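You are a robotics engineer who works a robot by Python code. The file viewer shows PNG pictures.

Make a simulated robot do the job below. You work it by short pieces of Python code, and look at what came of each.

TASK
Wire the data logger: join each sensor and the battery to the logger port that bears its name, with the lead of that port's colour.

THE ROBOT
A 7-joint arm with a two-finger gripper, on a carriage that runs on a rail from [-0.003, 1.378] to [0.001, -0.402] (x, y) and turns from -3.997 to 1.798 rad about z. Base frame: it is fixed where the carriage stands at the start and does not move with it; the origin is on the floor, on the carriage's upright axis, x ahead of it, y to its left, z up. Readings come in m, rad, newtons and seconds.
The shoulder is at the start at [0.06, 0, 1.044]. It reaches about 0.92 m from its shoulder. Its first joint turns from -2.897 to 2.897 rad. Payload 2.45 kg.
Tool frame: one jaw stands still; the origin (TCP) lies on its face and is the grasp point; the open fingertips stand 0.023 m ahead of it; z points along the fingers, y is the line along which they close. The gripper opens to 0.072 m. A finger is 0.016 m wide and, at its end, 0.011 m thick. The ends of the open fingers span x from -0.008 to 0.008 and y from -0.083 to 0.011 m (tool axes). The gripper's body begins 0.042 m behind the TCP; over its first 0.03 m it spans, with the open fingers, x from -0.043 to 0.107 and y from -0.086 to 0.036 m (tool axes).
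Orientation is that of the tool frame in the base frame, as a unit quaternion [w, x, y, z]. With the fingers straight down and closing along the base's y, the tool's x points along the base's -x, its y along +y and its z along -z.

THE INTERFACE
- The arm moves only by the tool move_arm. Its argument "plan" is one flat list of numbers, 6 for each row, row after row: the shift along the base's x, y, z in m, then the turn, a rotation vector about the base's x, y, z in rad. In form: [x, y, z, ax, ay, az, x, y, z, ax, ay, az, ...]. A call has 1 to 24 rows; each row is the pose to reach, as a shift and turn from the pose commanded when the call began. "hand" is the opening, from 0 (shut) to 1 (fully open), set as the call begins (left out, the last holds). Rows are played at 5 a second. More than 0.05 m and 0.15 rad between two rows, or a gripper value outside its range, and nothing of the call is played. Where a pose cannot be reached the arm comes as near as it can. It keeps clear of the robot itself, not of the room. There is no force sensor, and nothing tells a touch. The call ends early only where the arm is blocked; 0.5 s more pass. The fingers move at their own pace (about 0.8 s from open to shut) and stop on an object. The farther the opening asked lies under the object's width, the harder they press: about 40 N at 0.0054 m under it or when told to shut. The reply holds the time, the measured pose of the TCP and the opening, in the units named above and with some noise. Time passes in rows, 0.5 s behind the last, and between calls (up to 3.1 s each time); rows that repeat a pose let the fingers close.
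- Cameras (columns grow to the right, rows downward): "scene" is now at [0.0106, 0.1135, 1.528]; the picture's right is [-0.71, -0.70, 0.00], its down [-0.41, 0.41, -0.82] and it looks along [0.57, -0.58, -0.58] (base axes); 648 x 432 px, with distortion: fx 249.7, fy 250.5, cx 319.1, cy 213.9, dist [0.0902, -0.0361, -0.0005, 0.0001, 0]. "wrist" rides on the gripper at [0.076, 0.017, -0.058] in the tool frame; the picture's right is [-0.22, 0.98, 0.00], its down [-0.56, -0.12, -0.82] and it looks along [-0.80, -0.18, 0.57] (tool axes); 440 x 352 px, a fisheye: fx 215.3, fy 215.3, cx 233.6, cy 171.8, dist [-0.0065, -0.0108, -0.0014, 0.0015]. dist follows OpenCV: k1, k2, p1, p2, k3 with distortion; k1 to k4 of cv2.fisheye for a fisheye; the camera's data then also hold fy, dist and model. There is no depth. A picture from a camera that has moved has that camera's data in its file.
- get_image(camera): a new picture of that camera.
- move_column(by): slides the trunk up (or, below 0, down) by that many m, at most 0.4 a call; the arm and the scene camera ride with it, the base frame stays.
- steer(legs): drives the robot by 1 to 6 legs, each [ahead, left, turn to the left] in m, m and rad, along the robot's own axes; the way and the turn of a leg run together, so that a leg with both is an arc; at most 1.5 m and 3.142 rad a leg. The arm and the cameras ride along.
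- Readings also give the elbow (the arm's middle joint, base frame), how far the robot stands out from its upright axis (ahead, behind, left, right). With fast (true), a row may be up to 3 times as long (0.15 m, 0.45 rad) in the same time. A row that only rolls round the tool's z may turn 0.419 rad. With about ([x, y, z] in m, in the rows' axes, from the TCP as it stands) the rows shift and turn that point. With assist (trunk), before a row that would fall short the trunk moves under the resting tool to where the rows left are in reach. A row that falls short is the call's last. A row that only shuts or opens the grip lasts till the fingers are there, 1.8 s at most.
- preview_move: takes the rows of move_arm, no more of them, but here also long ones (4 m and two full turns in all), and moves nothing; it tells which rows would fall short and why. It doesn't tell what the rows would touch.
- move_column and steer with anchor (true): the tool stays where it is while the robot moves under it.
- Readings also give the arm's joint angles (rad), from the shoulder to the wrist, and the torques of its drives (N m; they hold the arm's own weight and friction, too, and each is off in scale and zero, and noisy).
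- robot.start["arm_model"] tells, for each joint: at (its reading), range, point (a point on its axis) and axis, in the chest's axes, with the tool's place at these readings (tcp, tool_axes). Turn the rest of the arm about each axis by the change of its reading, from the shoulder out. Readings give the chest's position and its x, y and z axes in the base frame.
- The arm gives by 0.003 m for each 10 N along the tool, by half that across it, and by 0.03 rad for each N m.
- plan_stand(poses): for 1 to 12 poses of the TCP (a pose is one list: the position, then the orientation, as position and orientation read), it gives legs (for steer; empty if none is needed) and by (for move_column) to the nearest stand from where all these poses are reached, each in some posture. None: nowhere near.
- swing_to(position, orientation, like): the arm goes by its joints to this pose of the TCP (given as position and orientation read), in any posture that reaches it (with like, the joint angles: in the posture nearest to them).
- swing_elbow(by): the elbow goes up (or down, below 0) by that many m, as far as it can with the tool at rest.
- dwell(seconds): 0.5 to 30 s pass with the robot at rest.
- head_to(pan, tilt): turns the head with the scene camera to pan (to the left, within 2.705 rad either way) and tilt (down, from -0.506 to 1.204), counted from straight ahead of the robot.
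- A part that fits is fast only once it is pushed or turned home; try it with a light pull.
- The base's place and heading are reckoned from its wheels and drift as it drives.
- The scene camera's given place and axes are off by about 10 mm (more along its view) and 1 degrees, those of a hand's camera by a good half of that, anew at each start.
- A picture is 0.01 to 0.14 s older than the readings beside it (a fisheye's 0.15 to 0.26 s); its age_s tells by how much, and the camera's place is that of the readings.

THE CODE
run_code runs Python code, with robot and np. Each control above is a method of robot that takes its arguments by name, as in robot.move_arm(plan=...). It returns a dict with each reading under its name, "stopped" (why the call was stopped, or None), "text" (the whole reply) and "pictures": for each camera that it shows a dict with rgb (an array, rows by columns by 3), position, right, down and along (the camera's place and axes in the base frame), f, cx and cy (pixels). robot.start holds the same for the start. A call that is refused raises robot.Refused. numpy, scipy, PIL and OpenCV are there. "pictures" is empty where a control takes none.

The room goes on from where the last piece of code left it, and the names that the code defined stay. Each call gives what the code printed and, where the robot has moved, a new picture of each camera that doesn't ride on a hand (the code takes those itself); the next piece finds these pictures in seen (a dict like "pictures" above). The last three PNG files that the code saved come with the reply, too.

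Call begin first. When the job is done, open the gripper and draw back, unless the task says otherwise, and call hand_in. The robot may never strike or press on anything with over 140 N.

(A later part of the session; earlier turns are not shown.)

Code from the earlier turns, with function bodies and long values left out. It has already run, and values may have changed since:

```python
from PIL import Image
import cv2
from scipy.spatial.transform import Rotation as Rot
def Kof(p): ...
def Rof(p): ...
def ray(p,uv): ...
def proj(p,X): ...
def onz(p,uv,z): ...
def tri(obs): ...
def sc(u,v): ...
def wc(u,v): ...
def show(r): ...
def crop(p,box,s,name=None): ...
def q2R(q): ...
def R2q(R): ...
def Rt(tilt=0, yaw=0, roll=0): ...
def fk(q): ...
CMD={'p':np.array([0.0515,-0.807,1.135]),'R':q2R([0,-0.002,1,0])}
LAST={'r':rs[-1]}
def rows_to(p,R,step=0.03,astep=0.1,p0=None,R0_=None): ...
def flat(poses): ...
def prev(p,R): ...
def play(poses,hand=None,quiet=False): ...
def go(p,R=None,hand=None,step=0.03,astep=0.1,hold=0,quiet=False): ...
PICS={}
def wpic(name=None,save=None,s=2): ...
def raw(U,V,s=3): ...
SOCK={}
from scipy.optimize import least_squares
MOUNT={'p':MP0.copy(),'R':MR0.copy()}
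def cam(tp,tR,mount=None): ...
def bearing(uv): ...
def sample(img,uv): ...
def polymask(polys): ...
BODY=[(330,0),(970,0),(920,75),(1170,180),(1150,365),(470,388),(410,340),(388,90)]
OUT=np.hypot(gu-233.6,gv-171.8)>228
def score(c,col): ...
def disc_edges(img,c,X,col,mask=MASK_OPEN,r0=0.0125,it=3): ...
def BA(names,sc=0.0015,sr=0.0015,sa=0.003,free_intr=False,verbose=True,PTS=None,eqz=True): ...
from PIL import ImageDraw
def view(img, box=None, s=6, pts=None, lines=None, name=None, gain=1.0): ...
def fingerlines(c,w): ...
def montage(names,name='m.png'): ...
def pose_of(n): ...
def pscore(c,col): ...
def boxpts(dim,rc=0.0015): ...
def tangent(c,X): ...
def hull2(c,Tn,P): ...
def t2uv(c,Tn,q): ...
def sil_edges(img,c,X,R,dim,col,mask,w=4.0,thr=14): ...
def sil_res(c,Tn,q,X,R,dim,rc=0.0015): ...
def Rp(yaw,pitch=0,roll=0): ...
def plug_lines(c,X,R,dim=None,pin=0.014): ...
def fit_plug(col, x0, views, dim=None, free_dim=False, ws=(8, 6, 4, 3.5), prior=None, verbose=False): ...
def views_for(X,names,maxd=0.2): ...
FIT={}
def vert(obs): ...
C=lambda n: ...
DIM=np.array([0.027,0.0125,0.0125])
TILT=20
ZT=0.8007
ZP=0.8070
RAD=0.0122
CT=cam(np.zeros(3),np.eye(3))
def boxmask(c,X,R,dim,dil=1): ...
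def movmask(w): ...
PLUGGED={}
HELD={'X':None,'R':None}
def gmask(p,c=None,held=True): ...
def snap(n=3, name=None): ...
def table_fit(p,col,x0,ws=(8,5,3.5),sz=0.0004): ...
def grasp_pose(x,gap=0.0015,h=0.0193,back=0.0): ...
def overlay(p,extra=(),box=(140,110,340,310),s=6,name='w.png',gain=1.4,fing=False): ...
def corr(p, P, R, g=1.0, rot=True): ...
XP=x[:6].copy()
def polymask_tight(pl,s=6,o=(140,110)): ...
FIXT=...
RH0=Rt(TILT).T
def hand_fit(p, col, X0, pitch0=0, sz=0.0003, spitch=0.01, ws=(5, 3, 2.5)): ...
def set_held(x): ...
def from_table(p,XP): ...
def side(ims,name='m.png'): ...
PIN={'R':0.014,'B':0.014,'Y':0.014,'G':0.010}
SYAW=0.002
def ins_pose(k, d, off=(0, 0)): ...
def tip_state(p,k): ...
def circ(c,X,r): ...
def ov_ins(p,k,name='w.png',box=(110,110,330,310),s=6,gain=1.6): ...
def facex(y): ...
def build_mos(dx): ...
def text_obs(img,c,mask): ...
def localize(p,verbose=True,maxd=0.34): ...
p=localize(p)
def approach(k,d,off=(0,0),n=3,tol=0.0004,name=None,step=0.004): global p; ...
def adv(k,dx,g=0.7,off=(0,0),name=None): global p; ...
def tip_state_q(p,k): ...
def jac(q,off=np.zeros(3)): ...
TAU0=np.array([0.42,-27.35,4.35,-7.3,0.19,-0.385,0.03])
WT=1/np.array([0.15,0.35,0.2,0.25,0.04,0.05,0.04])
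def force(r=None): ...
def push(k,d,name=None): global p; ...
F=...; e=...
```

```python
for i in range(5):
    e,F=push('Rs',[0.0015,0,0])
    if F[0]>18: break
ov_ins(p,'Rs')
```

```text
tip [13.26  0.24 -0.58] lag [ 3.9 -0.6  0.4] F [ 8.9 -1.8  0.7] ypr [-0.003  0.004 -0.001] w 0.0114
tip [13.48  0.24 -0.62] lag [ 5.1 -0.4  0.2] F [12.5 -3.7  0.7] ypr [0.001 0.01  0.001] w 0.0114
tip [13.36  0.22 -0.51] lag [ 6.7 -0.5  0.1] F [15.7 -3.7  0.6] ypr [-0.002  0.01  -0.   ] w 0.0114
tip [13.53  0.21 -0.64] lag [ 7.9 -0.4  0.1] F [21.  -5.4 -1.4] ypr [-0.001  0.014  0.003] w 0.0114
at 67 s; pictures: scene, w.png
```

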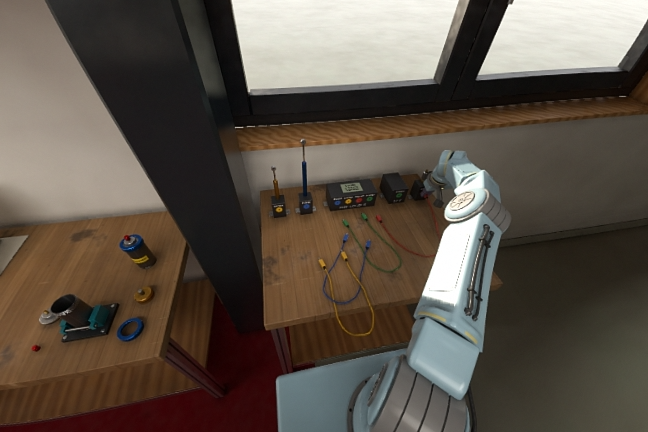

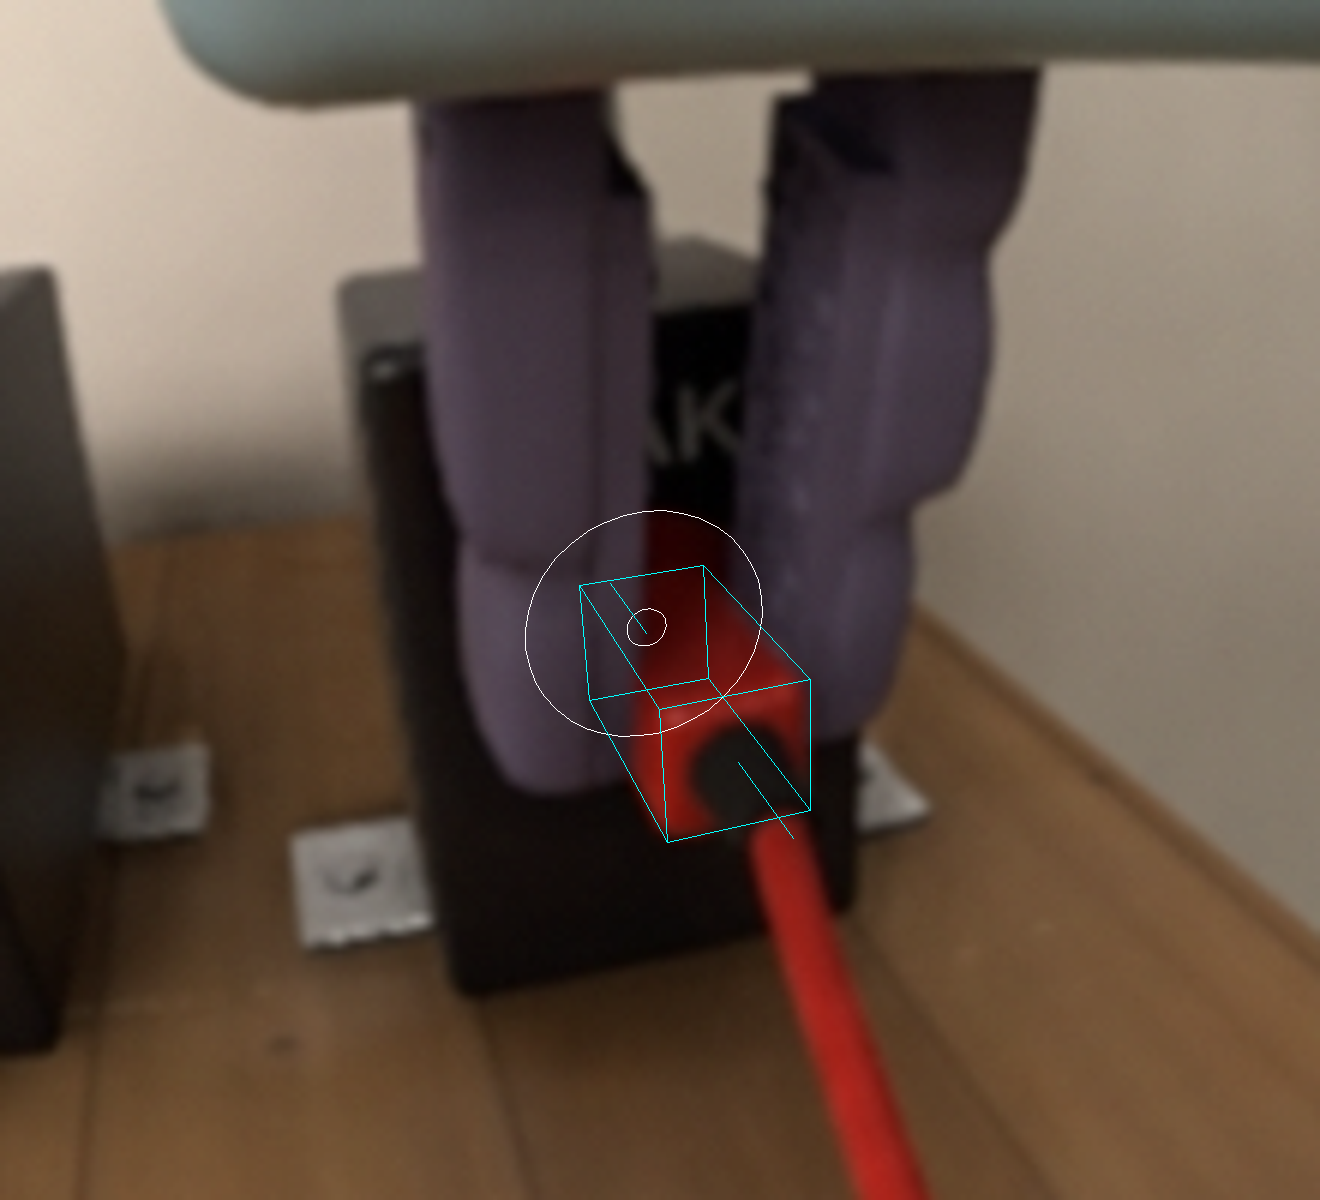

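```python
e,F=push('Rs',[-0.006,0,0])
e,F=push('Rs',[-0.003,0,0])
e,F=push('Rs',[0.003,0,0])
e,F=push('Rs',[-0.0015,0,0])
def release(k,w=0.30):
    global p
    play([(CMD['p'],CMD['R'])]*4,hand=w,quiet=True)
    HELD['X']=None; PLUGGED[k]=True
    go(CMD['p']+[0,0.003,0],step=0.003,quiet=True)
    go(CMD['p']+[-0.012,0,0.035],step=0.008,quiet=True)
release('Rs')
go([0.675,-0.765,0.89],Rt(10,-15),step=0.015,hold=2)
p=localize(snap(name='c1'))
view(p['rgb'],None,3,name='w.png',gain=1.5,lines=[(l,'cyan') for l in plug_lines(p['c'],SOCK['Rs']-[0.0135,0,0],np.eye(3),pin=0.0001)])
```

```text
tip [13.39  0.25 -0.59] lag [ 2.3 -0.5  0.5] F [ 3.7 -1.7  0.5] ypr [ 0.001  0.002 -0.002] w 0.0114
tip [13.36  0.28 -0.64] lag [-0.5 -0.5  0.7] F [-2.9 -0.8  1.1] ypr [ 0.001 -0.004 -0.   ] w 0.0114
tip [13.33  0.27 -0.65] lag [ 2.5 -0.5  0.7] F [ 2.7 -1.3  0.7] ypr [-0.001 -0.002 -0.   ] w 0.0114
tip [13.23  0.28 -0.55] lag [ 1.1 -0.6  0.6] F [-3.8  1.1  2.2] ypr [-0.002 -0.002 -0.003] w 0.0114
pos [0.6743, -0.7656, 0.8878] err mm [-0.7 -0.6 -2.2] ang [0.003 0.003 0.002] w 0.0214 q [0.768, 1.173, 0.536, 0.941, -0.845, 1.14, -0.349]
loc [ 0.6738 -0.7656  0.8891] -read [-0.5  0.   1.3] -cmd [-1.2 -0.6 -0.9] sd [0.16 0.12 0.14] Gs48 txt [6, 7, 11] [-0.4 -0.1  0.5 -0.1 -0.  -1. ]
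at 76 s; pictures: scene, w.png
```

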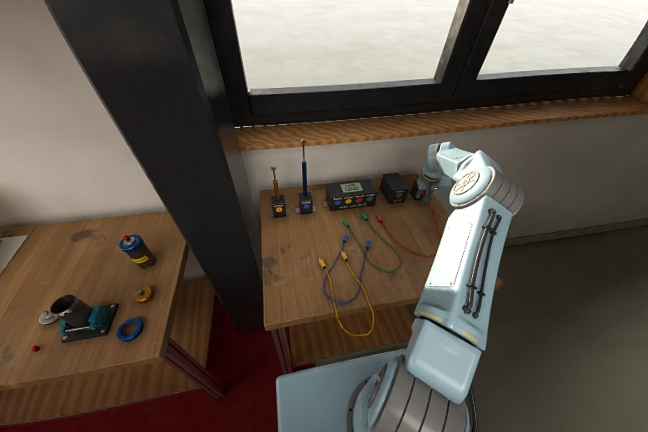

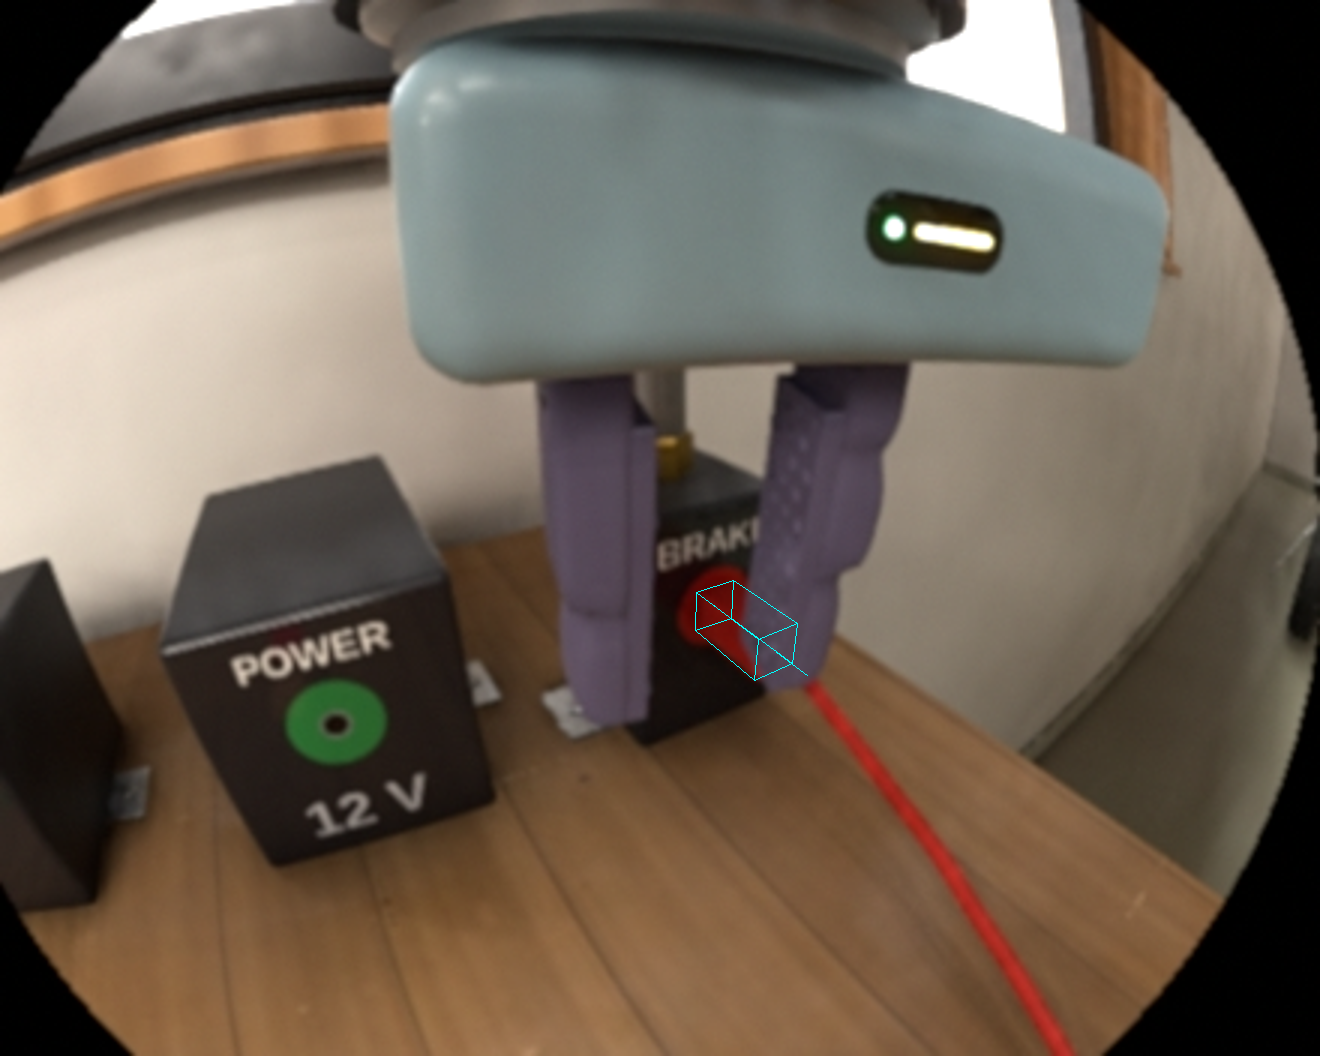

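```python
go([0.60,-0.70,0.93],Rt(0,0),step=0.025,quiet=True)
P_=[0.50,-0.60,0.97];print(prev(P_,Rt(-20)))
go(P_,Rt(-20),step=0.025,hold=2)
p=localize(snap(name='o1'))
def topview(p,xr=(0.76,0.28),yr=(-0.18,-0.88),res=0.0006,name='top.png',z=ZT+0.003,gain=1.3):
    X,Y=np.meshgrid(np.arange(xr[0],xr[1],-res),np.arange(yr[0],yr[1],-res),indexing='ij')
    P=np.c_[X.ravel(),Y.ravel(),np.full(X.size,z)]; uv=proj(p['c'],P)
    im=cv2.remap(p['rgb'],uv[:,0].reshape(X.shape).astype(np.float32),uv[:,1].reshape(X.shape).astype(np.float32),cv2.INTER_CUBIC)
    I=Image.fromarray(np.clip(im*gain,0,255).astype(np.uint8)); d=ImageDraw.Draw(I)
    for x in np.arange(0.3,0.76,0.05): d.text((2,(xr[0]-x)/res-5),f'-{x:.2f}',fill='white')
    for y in np.arange(-0.2,-0.9,-0.05): d.text(((yr[0]-y)/res-1,2),f'|{y:.2f}',fill='white')
    I.save(name); return I
topview(p); view(p['rgb'],None,3,name='w.png',gain=1.2)
```

```text
every row is in reach
pos [0.4962, -0.5999, 0.9677] err mm [-3.8  0.1 -2.3] ang [ 0.001 -0.005 -0.004] w 0.0214 q [0.747, 0.726, 0.534, 1.691, -0.874, 1.419, -0.407]
loc [ 0.4962 -0.5999  0.9677] -read [0. 0. 0.] -cmd [-3.8  0.1 -2.3] sd [0.8 0.8 0.8]  txt []
at 79 s; pictures: scene, top.png, w.png
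```

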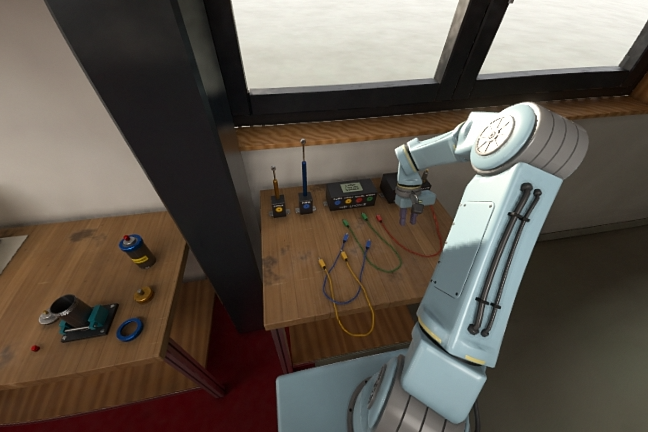

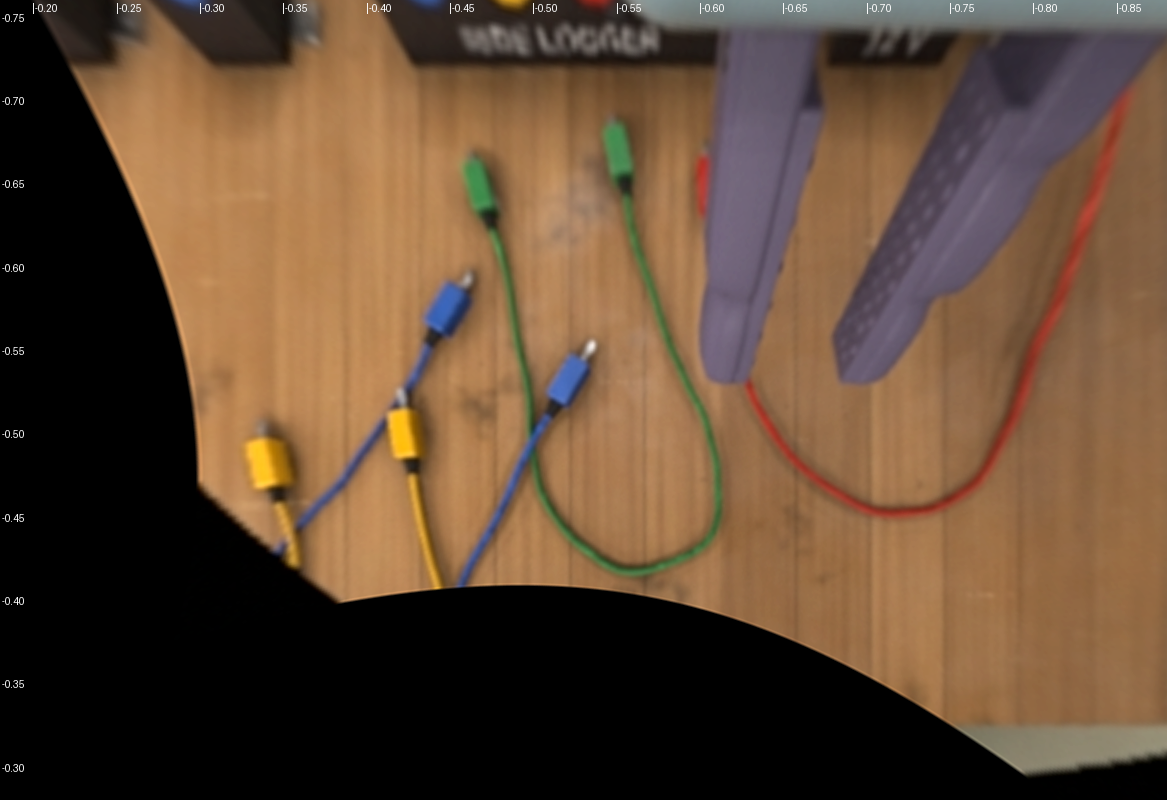

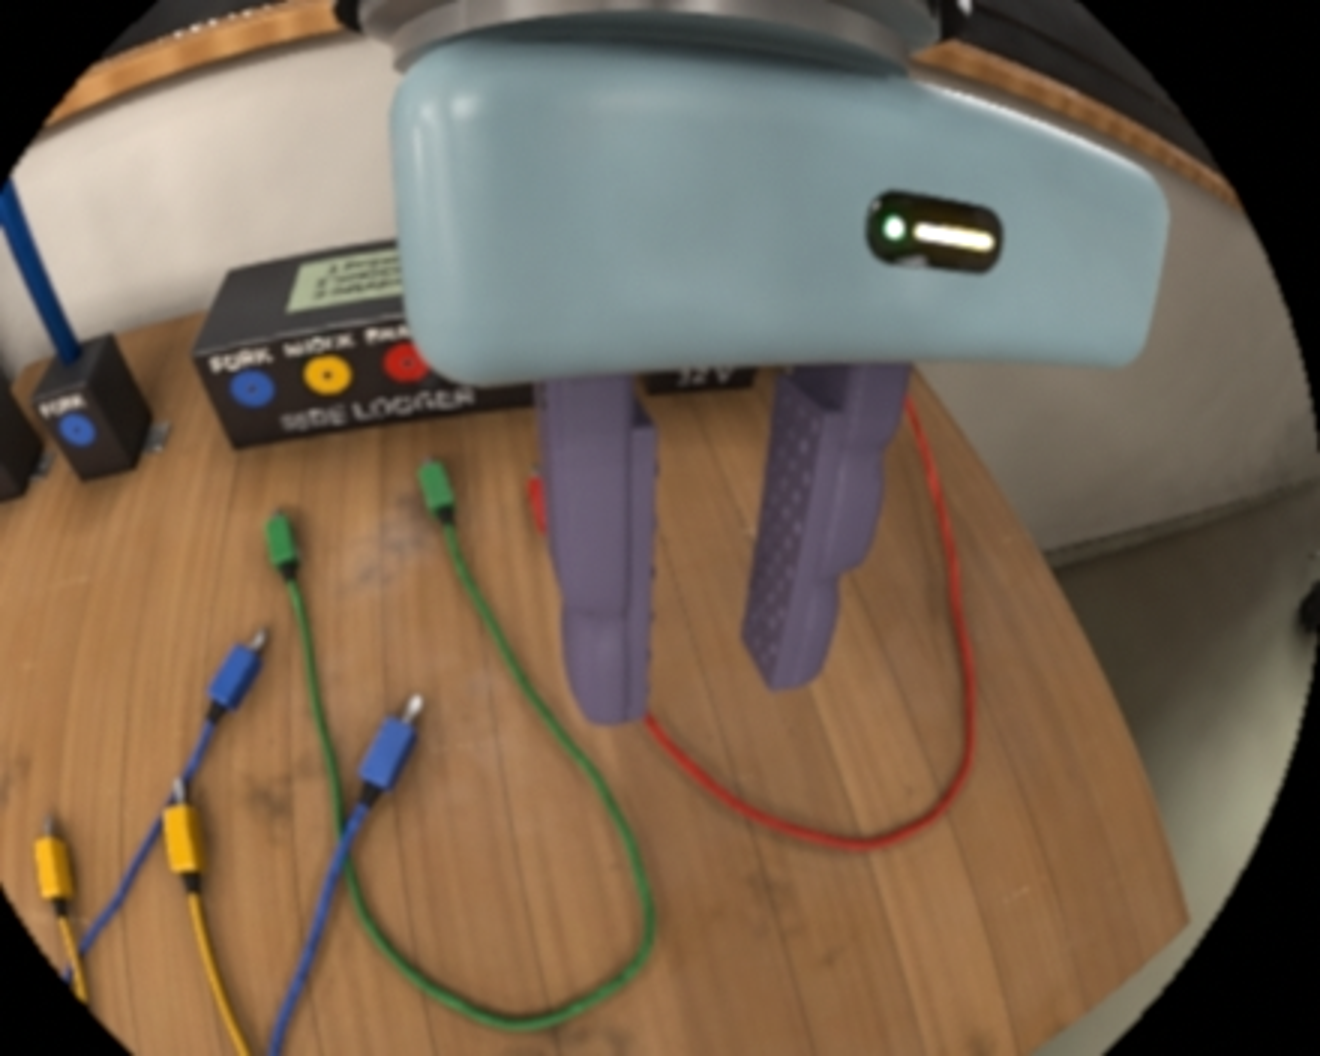

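```python
def fit_plug(col,x0,views,dim=None,free_dim=False,ws=(8,6,4,3.5),prior=None,verbose=False):
    dim=DIM.copy() if dim is None else np.array(dim); x=np.array(x0[:6],float)
    for w in ws:
        E=[]
        for img,c,mask in views:
            e=sil_edges(img,c,x[:3],Rp(*x[3:6]),dim,col,mask,w)
            if e: E.append((c,e[0],e[1]))
        fs=1.5 if w<4.5 else 5
        def res(y):
            o=[sil_res(c,Tn,q,y[:3],Rp(*y[3:6]),dim)/0.5 for c,Tn,q in E]
            o=[np.sign(a)*fs*np.sqrt(np.log1p((a/fs)**2)) for a in o]
            o.append(y[4:6]/0.3)
            if prior: o.append(prior(y))
            return np.concatenate(o)
        o=least_squares(res,x,x_scale=[.001]*3+[.03]*3,max_nfev=30); x=o.x
    sd=np.sqrt(np.diag(np.linalg.inv(o.jac.T@o.jac+1e-9*np.eye(6))))
    return x,sd,len(E),np.median(np.abs(o.fun))*0.5,len(o.fun)
def tmask(p):
    w=p['r_gripper_width']
    return FIXT|polymask([BODY])|OUT|boxmask(CT,np.array([0,-w-0.006,0.0]),np.eye(3),np.array([0.015,0.011,0.045]),0)
def table_fit(p,col,x0,ws=(8,5,3.5),sz=0.0005,sa=0.02):
    pr=lambda y:np.r_[(y[2]-ZP)/sz,y[4:6]/sa]
    x,sd,n,med,m=fit_plug(col,x0,[(p['rgb'],p['c'],tmask(p))],ws=ws,prior=pr)
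    print('  plug',x,'sd',np.round(sd*1000,1),'med',round(med,2),m); return x
def hover(col,x):
    global p,XP
    P_,R_=grasp_pose(x,h=0.055,back=0.006)
    go(P_,R_,hand=0.35,hold=2,step=0.025,quiet=True)
    p=localize(snap()); XP=table_fit(p,col,x)
    return view(p['rgb'],None,3,lines=[(l,'cyan') for l in plug_lines(p['c'],XP[:3],Rp(*XP[3:6]),pin=PIN[col])],name='w.png',gain=1.3)
def descend(col,gap=0.0025):
    global p,XP
    P_,R_=grasp_pose(XP,gap=gap,h=0.0193+0.018)
    go(*corr(p,P_,R_),step=0.01,hold=1,quiet=True)
    p=localize(snap()); XP=table_fit(p,col,XP,ws=(5,3.5))
    P_,R_=grasp_pose(XP,gap=gap,h=0.0193+0.004)
    go(*corr(p,P_,R_),step=0.005,hold=2,quiet=True)
    p=localize(snap()); x=table_fit(p,col,XP,ws=(5,3.5)); XP[:2]=(XP[:2]+x[:2])/2
    print('  err',np.round((p['tp']-P_)*1000,1))
    return overlay(p,[(l,'cyan') for l in plug_lines(p['c'],XP[:3],Rp(*XP[3:6]),pin=PIN[col])],name='d.png')
def hand_fit2(p,col,X0,pit,sz=0.0003,ws=(5,3,2.5)):
    c=cam(np.zeros(3),Rt(TILT)); x0=np.r_[X0,0,pit,0]; yw=-p['r_gripper_width']/2
    pr=lambda y:np.r_[(y[2]-X0[2])/sz,(y[1]-yw)/0.0002,y[3]/0.003,(y[4]-pit)/0.01,y[5]/0.005]
    x,sd,n,med,m=fit_plug(col,x0,[(p['rgb'],c,FIXT)],ws=ws,prior=pr)
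    print('  hand fit mm',np.round(x[:3]*1000,2),'ypr',np.round(x[3:6],3),'med',round(med,2),m)
    return x
def close_lift(col,lift=0.04):
    global p,XH,GP
    P_,R_=grasp_pose(XP,gap=0.0012)
    go(*corr(p,P_,R_,rot=False),step=0.003,hold=2,quiet=True)
    p=localize(snap()); print('  err',np.round((p['tp']-P_)*1000,1))
    r=play([(CMD['p'],CMD['R'])]*5,hand=0.0,quiet=True); print('  width',r['gripper_width'])
    p=localize(snap()); GP=p
    X0,pit=from_table(p,XP); print('  from table',np.round(X0*1000,2),round(pit,3))
    X0[2]+=0.0006
    hand_fit2(p,col,X0,pit,sz=0.01)
    XH=hand_fit2(p,col,X0,pit); set_held(XH); HELD['col']=col; HELD['X0']=X0; HELD['pit']=pit
    hl=[(l,'cyan') for l in plug_lines(CT,HELD['X'],HELD['R'],pin=PIN[col])]
    I1=view(p['rgb'],(195,190,265,265),9,lines=hl,gain=1.5)
    go(CMD['p']+[0,0,lift],step=0.008,hold=2,quiet=True)
    p=localize(snap()); hand_fit2(p,col,X0,pit,sz=0.01)
    side([I1,view(p['rgb'],(195,190,265,265),9,lines=hl,gain=1.5)],'g.png')
for n in ['h4','h5','i1']: hand_fit2(PICS[n],'R',np.array([0.006,-0.006,-0.0187]),0.005); hand_fit2(PICS[n],'R',np.array([0.006,-0.006,-0.0187]),0.005,sz=0.01)
hover('G',FIT['G2'][:6]); descend('G')
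```

```text
hand fit mm [  4.77  -5.82 -18.58] ypr [ 0.003  0.003 -0.002] med 0.25 51
  hand fit mm [  4.61  -5.77 -18.5 ] ypr [ 0.003  0.004 -0.002] med 0.24 50
  hand fit mm [  4.82  -5.82 -18.67] ypr [ 0.003  0.008 -0.001] med 0.23 52
  hand fit mm [  4.81  -5.82 -18.69] ypr [ 0.003  0.01  -0.001] med 0.22 51
  hand fit mm [  4.62  -5.67 -18.46] ypr [ 0.001 -0.003 -0.001] med 0.18 50
  hand fit mm [  4.44  -5.61 -18.34] ypr [ 0.001 -0.003 -0.001] med 0.19 51
loc [ 0.6489 -0.5462  0.8626] -read [ 1.2 -0.5  0.6] -cmd [-0.4 -0.2  0.6] sd [0.1  0.08 0.12] Bs48 Bl48 Yl48 Gs48 txt [2, 3, 4, 5, 8, 9, 10] [ 1.1 -0.1 -0.1 -0.   0.1  0.1 -0.7 -0.2  0.1 -0.3  0.3 -0.3 -0.   0.6]
  plug [ 0.6637 -0.5512  0.8072  0.2069 -0.0079 -0.0047] sd [ 0.5  0.1  0.4  7.  13.1 12.9] med 0.13 70
loc [ 0.653  -0.5449  0.8486] -read [-1.3 -1.7  3.7] -cmd [-2.4 -1.   4.9] sd [0.1  0.08 0.12] Bs48 Bl48 Yl48 Gs48 txt [2, 3, 4, 5, 8, 9, 10] [ 1.  -0.1 -0.3  0.3 -0.2  0.9 -0.2  0.1  0.3 -0.6  0.  -0.2 -0.2 -0.4]
  plug [ 0.664  -0.5511  0.8071  0.2046 -0.0052 -0.0029] sd [ 0.5  0.1  0.4  6.7 12.3 13.3] med 0.12 69
loc [ 0.6562 -0.5425  0.8255] -read [ 0.6  0.9 -0.4] -cmd [-1.5  0.5  0.1] sd [0.1  0.08 0.12] Bs48 Bl48 Yl41 Gs38 txt [2, 3, 8, 9, 10] [ 0.8  0.6 -0.1  0.6 -0.  -0.7  0.1 -0.9 -0.3  0.2]
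  plug [ 0.6634 -0.5511  0.8073  0.2055 -0.0045 -0.0033] sd [ 0.5  0.1  0.3  9.3  9.2 14.2] med 0.11 58
  err [ 0.9  1.5 -4.8]
at 83 s; pictures: scene, w.png, d.png
```

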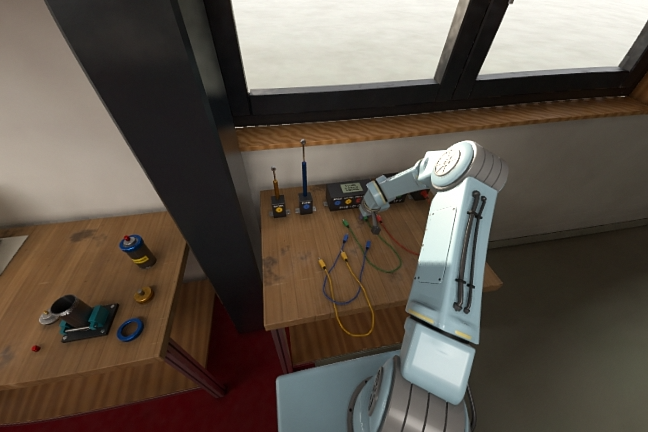

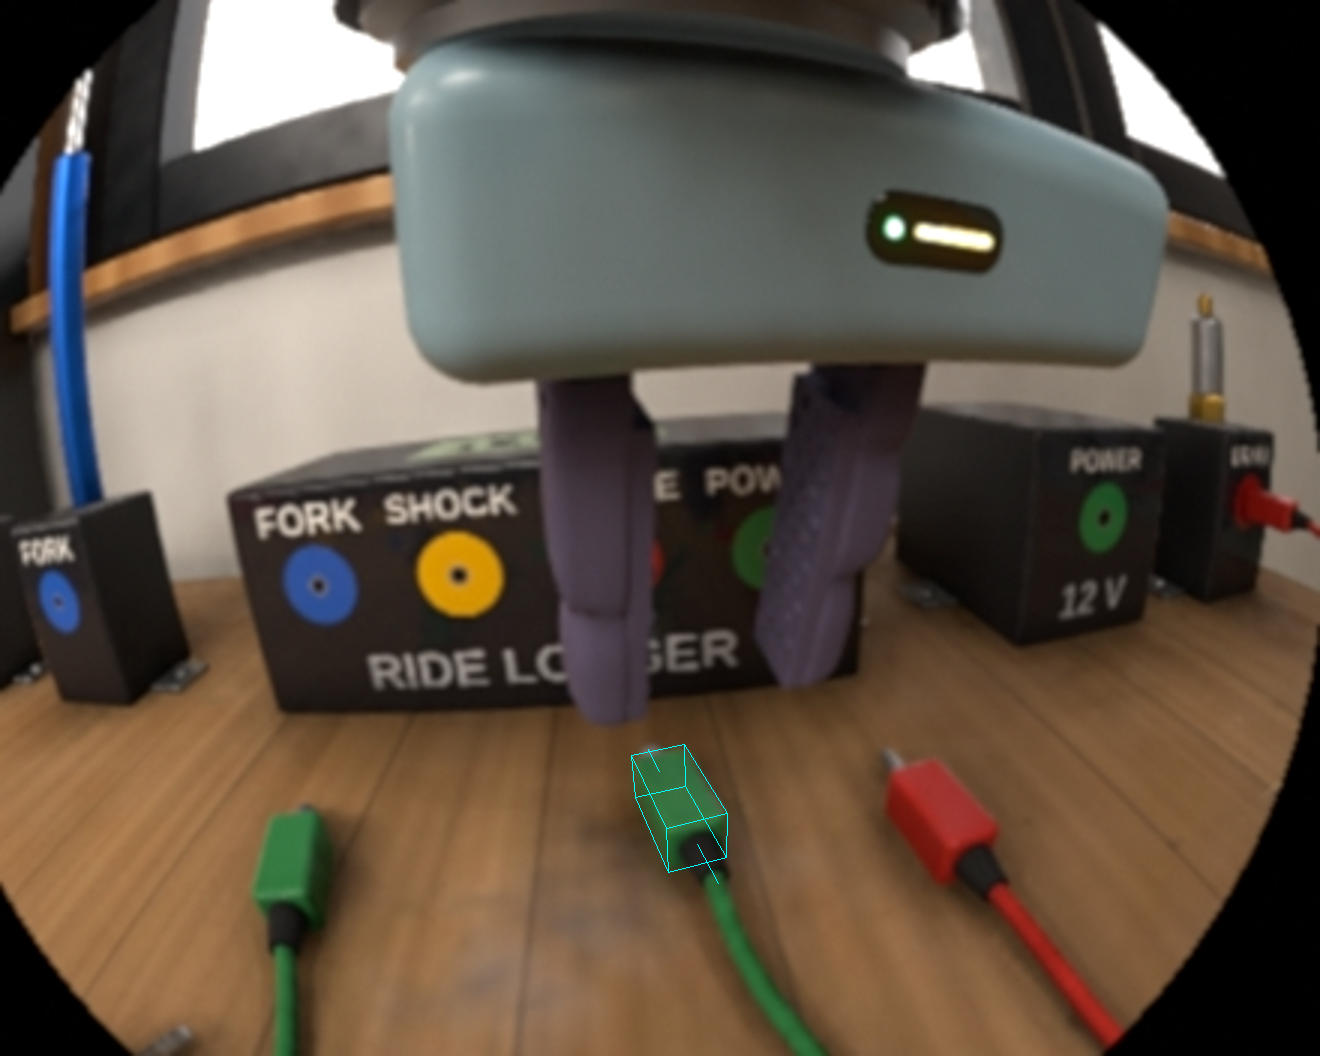

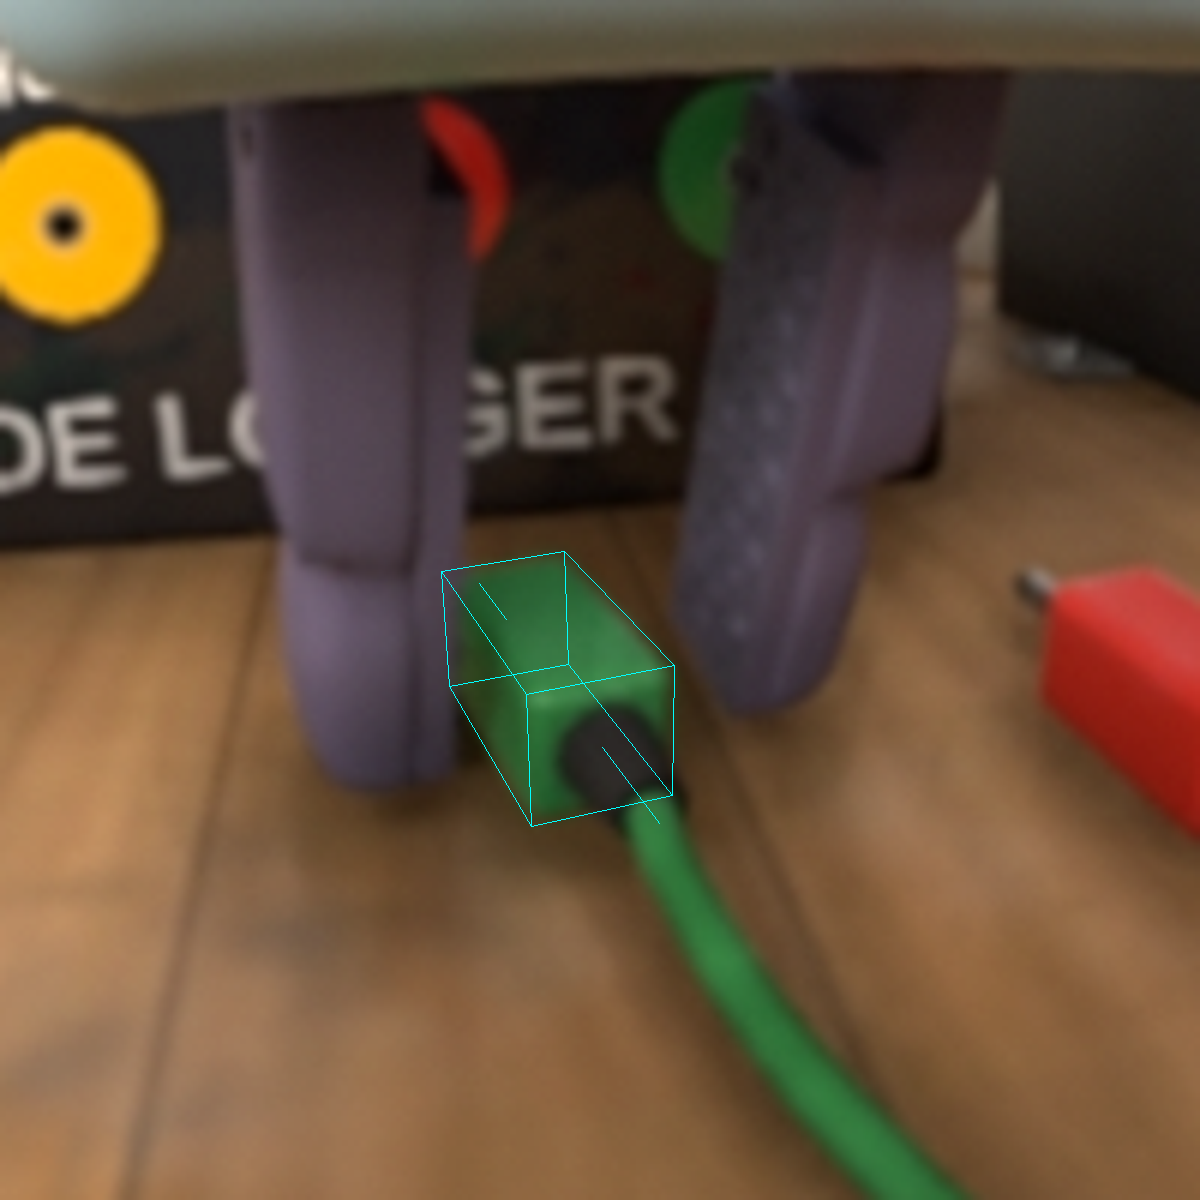

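```python
_localize=localize
def look(name=None,verbose=False):
    for i in range(3):
        q=_localize(snap(name=name),verbose)
        d=q['tp']-np.array(q['r_position'])
        if np.abs(d).max()<0.0024: break
        print('  (picture and reading differ',np.round(d*1000,1),'; waiting)'); LAST['r']=robot.dwell(seconds=0.6)
    return q
def hover(col,x):
    global p,XP
    P_,R_=grasp_pose(x,h=0.055,back=0.006)
    go(P_,R_,hand=0.35,hold=3,step=0.025,quiet=True)
    p=look(verbose=True); XP=table_fit(p,col,x)
    return view(p['rgb'],None,3,lines=[(l,'cyan') for l in plug_lines(p['c'],XP[:3],Rp(*XP[3:6]),pin=PIN[col])],name='w.png',gain=1.3)
def safe_corr(p,P,R,rot=True):
    P2,R2=corr(p,P,R,rot=rot); P2[2]=max(P2[2],P[2]-0.0015); return P2,R2
def descend(col,gap=0.0025):
    global p,XP
    P_,R_=grasp_pose(XP,gap=gap,h=0.0193+0.018)
    go(*safe_corr(p,P_,R_),step=0.008,hold=3,quiet=True)
    p=look(verbose=True); XP=table_fit(p,col,XP,ws=(5,3.5))
    P_,R_=grasp_pose(XP,gap=gap,h=0.0193+0.004)
    go(*safe_corr(p,P_,R_),step=0.005,hold=3,quiet=True)
    p=look(verbose=True); x=table_fit(p,col,XP,ws=(5,3.5)); XP[:2]=(XP[:2]+x[:2])/2
    print('  err',np.round((p['tp']-P_)*1000,1))
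    return overlay(p,[(l,'cyan') for l in plug_lines(p['c'],XP[:3],Rp(*XP[3:6]),pin=PIN[col])],name='d.png')
def close_lift(col,lift=0.04):
    global p,XH,GP
    P_,R_=grasp_pose(XP,gap=0.0012)
    go(*safe_corr(p,P_,R_,rot=False),step=0.003,hold=3,quiet=True)
    p=look(); print('  err',np.round((p['tp']-P_)*1000,1))
    r=play([(CMD['p'],CMD['R'])]*5,hand=0.0,quiet=True); print('  width',r['gripper_width'])
    p=look(verbose=True); GP=p
    X0,pit=from_table(p,XP); print('  from table',np.round(X0*1000,2),round(pit,3))
    X0[2]+=0.0006
    hand_fit2(p,col,X0,pit,sz=0.01)
    XH=hand_fit2(p,col,X0,pit); set_held(XH); HELD['col']=col; HELD['X0']=X0; HELD['pit']=pit
    hl=[(l,'cyan') for l in plug_lines(CT,HELD['X'],HELD['R'],pin=PIN[col])]
    I1=view(p['rgb'],(195,190,265,265),9,lines=hl,gain=1.5)
    go(CMD['p']+[0,0,lift],step=0.008,hold=3,quiet=True)
    p=look(); hand_fit2(p,col,X0,pit,sz=0.01)
    side([I1,view(p['rgb'],(195,190,265,265),9,lines=hl,gain=1.5)],'g.png')
close_lift('G',lift=0.035)
```

```text
err [-0.3  0.  -0.3]
  width 0.0117
loc [ 0.655  -0.5454  0.826 ] -read [-0.4 -0.4  1.1] -cmd [-1.8  0.3 -0.2] sd [0.11 0.09 0.12] Bs48 Bl48 Yl43 Gs40 txt [2, 3, 8, 9, 10] [ 0.7  0.4 -0.1  0.9 -0.  -0.5 -0.2 -0.5 -0.  -0.4]
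  from table [  7.3   -6.   -18.98] -0.001
  hand fit mm [  7.14  -5.85 -18.2 ] ypr [ 0.    -0.008 -0.001] med 0.16 47
  hand fit mm [  7.28  -5.91 -18.28] ypr [ 0.    -0.009 -0.001] med 0.16 47
  hand fit mm [ 14.98  -5.68 -23.39] ypr [-0.001 -0.007  0.   ] med 0.42 40
at 87 s; pictures: scene, g.png
```

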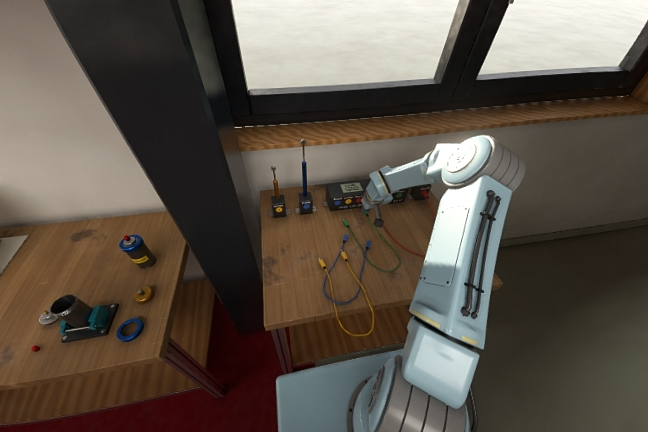

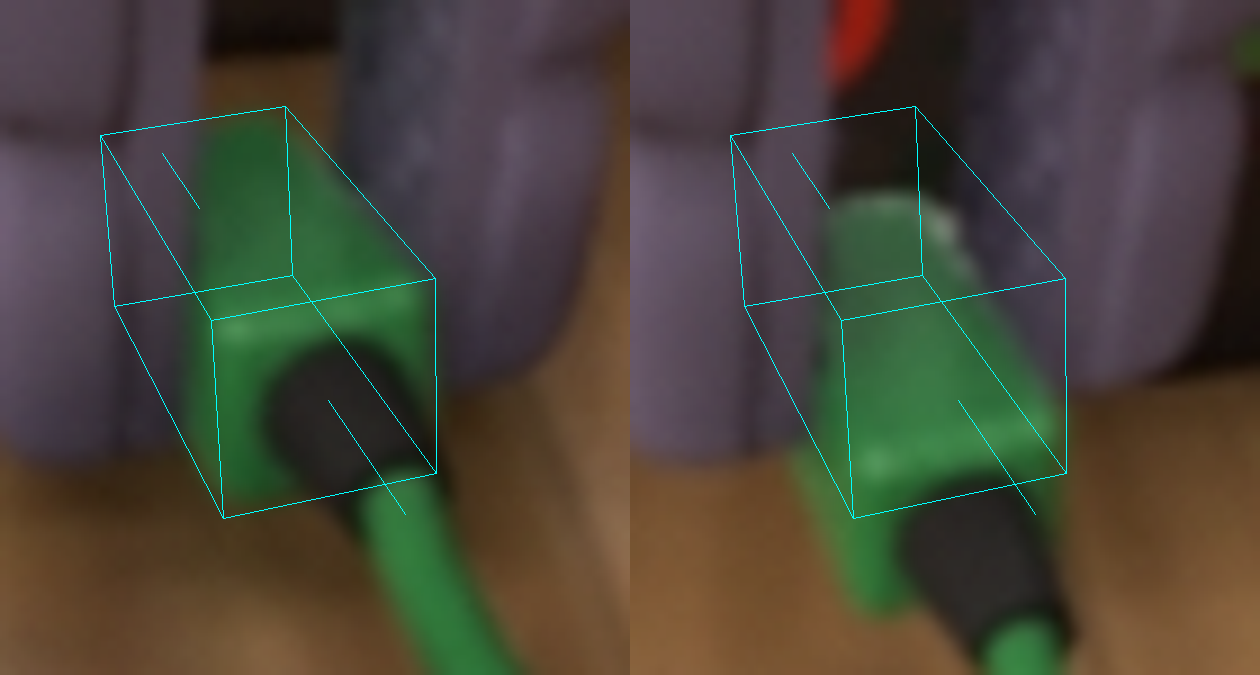

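```python
print(LAST['r']['text'])
def hand_free(p,col,x0,ws=(8,5,3,2.5)):
    c=cam(np.zeros(3),Rt(TILT)); yw=-p['r_gripper_width']/2
    pr=lambda y:np.r_[(y[1]-yw)/0.0002,y[3]/0.01,y[5]/0.02]
    x,sd,n,med,m=fit_plug(col,x0,[(p['rgb'],c,FIXT)],ws=ws,prior=pr)
    print('  free fit mm',np.round(x[:3]*1000,2),'ypr',np.round(x[3:6],3),'sd',np.round(sd*1000,1),'med',round(med,2),m); return x
LAST['r']=robot.dwell(seconds=1); p=look()
print(LAST['r']['gripper_width'])
xf=hand_free(p,'G',np.array([0.007,-0.0058,-0.0245,0,-0.15,0]))
overlay(p,[(l,'cyan') for l in plug_lines(CT,RH0@xf[:3],RH0@Rp(*xf[3:]),pin=0.01)])
```

```text
time: 87.3
position: [0.6567, -0.5462, 0.8605]
orientation: [0.172, -0.107, 0.979, 0.019]
gripper_width: 0.0117
joint angles: [0.681, 0.981, 0.606, 1.632, -0.92, 0.49, -0.021]
joint torques: [0.31, -22.01, 4.78, -6.32, 0.09, -0.34, -0.02]
elbow: [0.3517, -0.6022, 1.2467]
joints allow a turn about the tool's z of: [4.712, -3.142]
trunk travel left (down, up): [-0.527, 0.063]
robot x, y, heading: [0.0002, -0.3963, 0.006]
stands out: [0.682, 0.228, 1.986, 0.282]
chest position: [0.0007, -0.3962, 1.045]
chest axes: [[1.0, 0.0049, 0.0], [-0.0049, 1.0, 0.0], [0.0, 0.0, 1.0]]
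head pan, tilt: [-0.202, 0.799]
0.0117
  free fit mm [  7.11  -5.87 -24.83] ypr [ 0.    -0.153 -0.008] sd [ 0.5  0.2  0.3  7.1 15.4 14. ] med 0.21 57
at 88 s; pictures: scene, w.png
```

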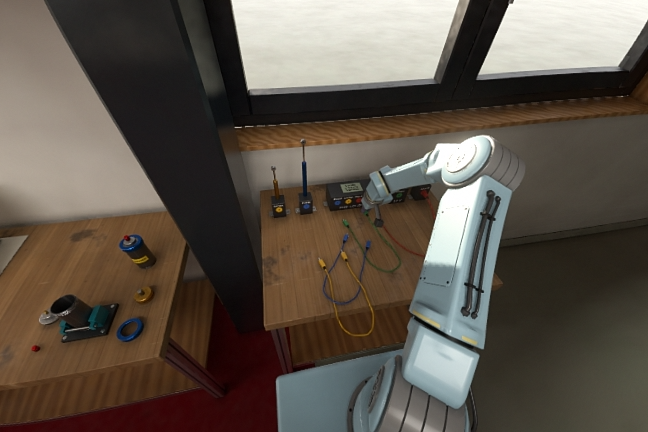

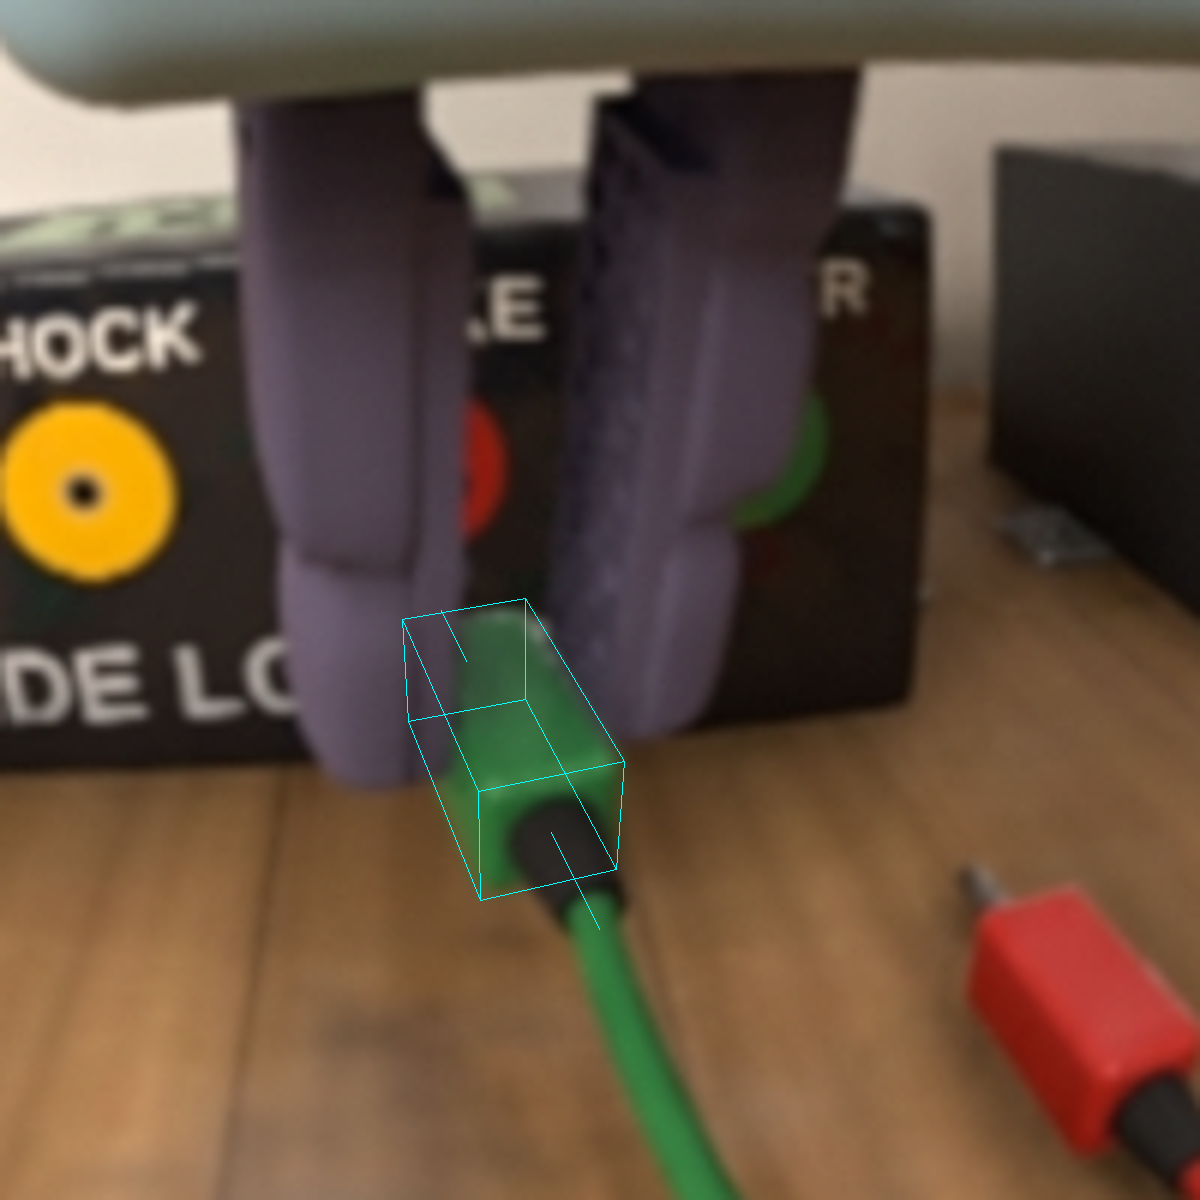

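```python
set_held(xf)
def plug_to(X,yaw):
    R=Rp(yaw)@HELD['R'].T; return np.array(X)-R@HELD['X'],R
P_,R_=plug_to([0.655,-0.705,ZP+0.035],-0.12)
go(P_,R_,step=0.012,hold=3)
p=look(verbose=True); xf=hand_free(p,'G',xf,ws=(5,3,2.5)); set_held(xf)
P_,R_=plug_to([0.655,-0.705,ZP+0.001],-0.12)
go(*safe_corr(p,P_,R_),step=0.006,hold=3)
p=look(verbose=True); print(p['tp']+p['tR']@HELD['X'])
play([(CMD['p'],CMD['R'])]*4,hand=0.35,quiet=True); HELD['X']=None
go(CMD['p']+[0,0.002,0],step=0.003,quiet=True); go(CMD['p']+[-0.005,0,0.04],step=0.008,hold=3,quiet=True)
p=look(verbose=True); XG2=table_fit(p,'G',np.array([0.655,-0.705,ZP,-0.12,0,0]))
view(p['rgb'],None,3,lines=[(l,'cyan') for l in plug_lines(p['c'],XG2[:3],Rp(*XG2[3:6]),pin=0.01)],name='w.png',gain=1.3)
```

```text
pos [0.6498, -0.6992, 0.8658] err mm [-2.7 -0.2 -1.9] ang [-0.002 -0.002  0.002] w 0.0117 q [0.798, 1.077, 0.571, 1.302, -0.857, 0.867, -0.202]
loc [ 0.6501 -0.6984  0.8652] -read [ 0.3  0.8 -0.6] -cmd [-2.3  0.5 -2.4] sd [0.18 0.14 0.15] Rl35 Gl48 txt [4, 5, 6, 10, 11] [-0.  -0.3  0.8  0.1 -0.4 -0.2 -0.8  0.3 -0.2  0.1]
  free fit mm [  7.26  -5.91 -24.89] ypr [ 0.002 -0.14  -0.019] sd [ 0.5  0.2  0.3  7.1 15.7 14.4] med 0.23 55
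pos [0.6531, -0.6993, 0.8338] err mm [-1.2  0.4 -2.4] ang [-0.004  0.005 -0.001] w 0.0117 q [0.787, 1.131, 0.555, 1.283, -0.853, 0.815, -0.178]
loc [ 0.6539 -0.7     0.8346] -read [ 0.8 -0.7  0.8] -cmd [-0.4 -0.4 -1.6] sd [0.19 0.14 0.16] Gl48 txt [4, 5, 10, 11] [-1.  -0.4  0.6  0.2 -0.1  0.2 -0.2 -0.3]
[ 0.6567 -0.706   0.8089]
loc [ 0.6506 -0.6983  0.8751] -read [ 0.5  1.3 -0.8] -cmd [ 1.3 -0.6 -1.1] sd [0.19 0.15 0.15] Rl44 Gl48 txt [4, 5, 6, 10, 11] [-0.2 -0.1  1.3 -0.1 -0.1 -0.  -0.8  0.4 -0.8  0.1]
  plug [ 0.6557 -0.707   0.8075 -0.3306 -0.0093  0.0125] sd [ 0.4  0.2  0.4  6.4 16.7 11.5] med 0.15 71
at 97 s; pictures: scene, w.png
```

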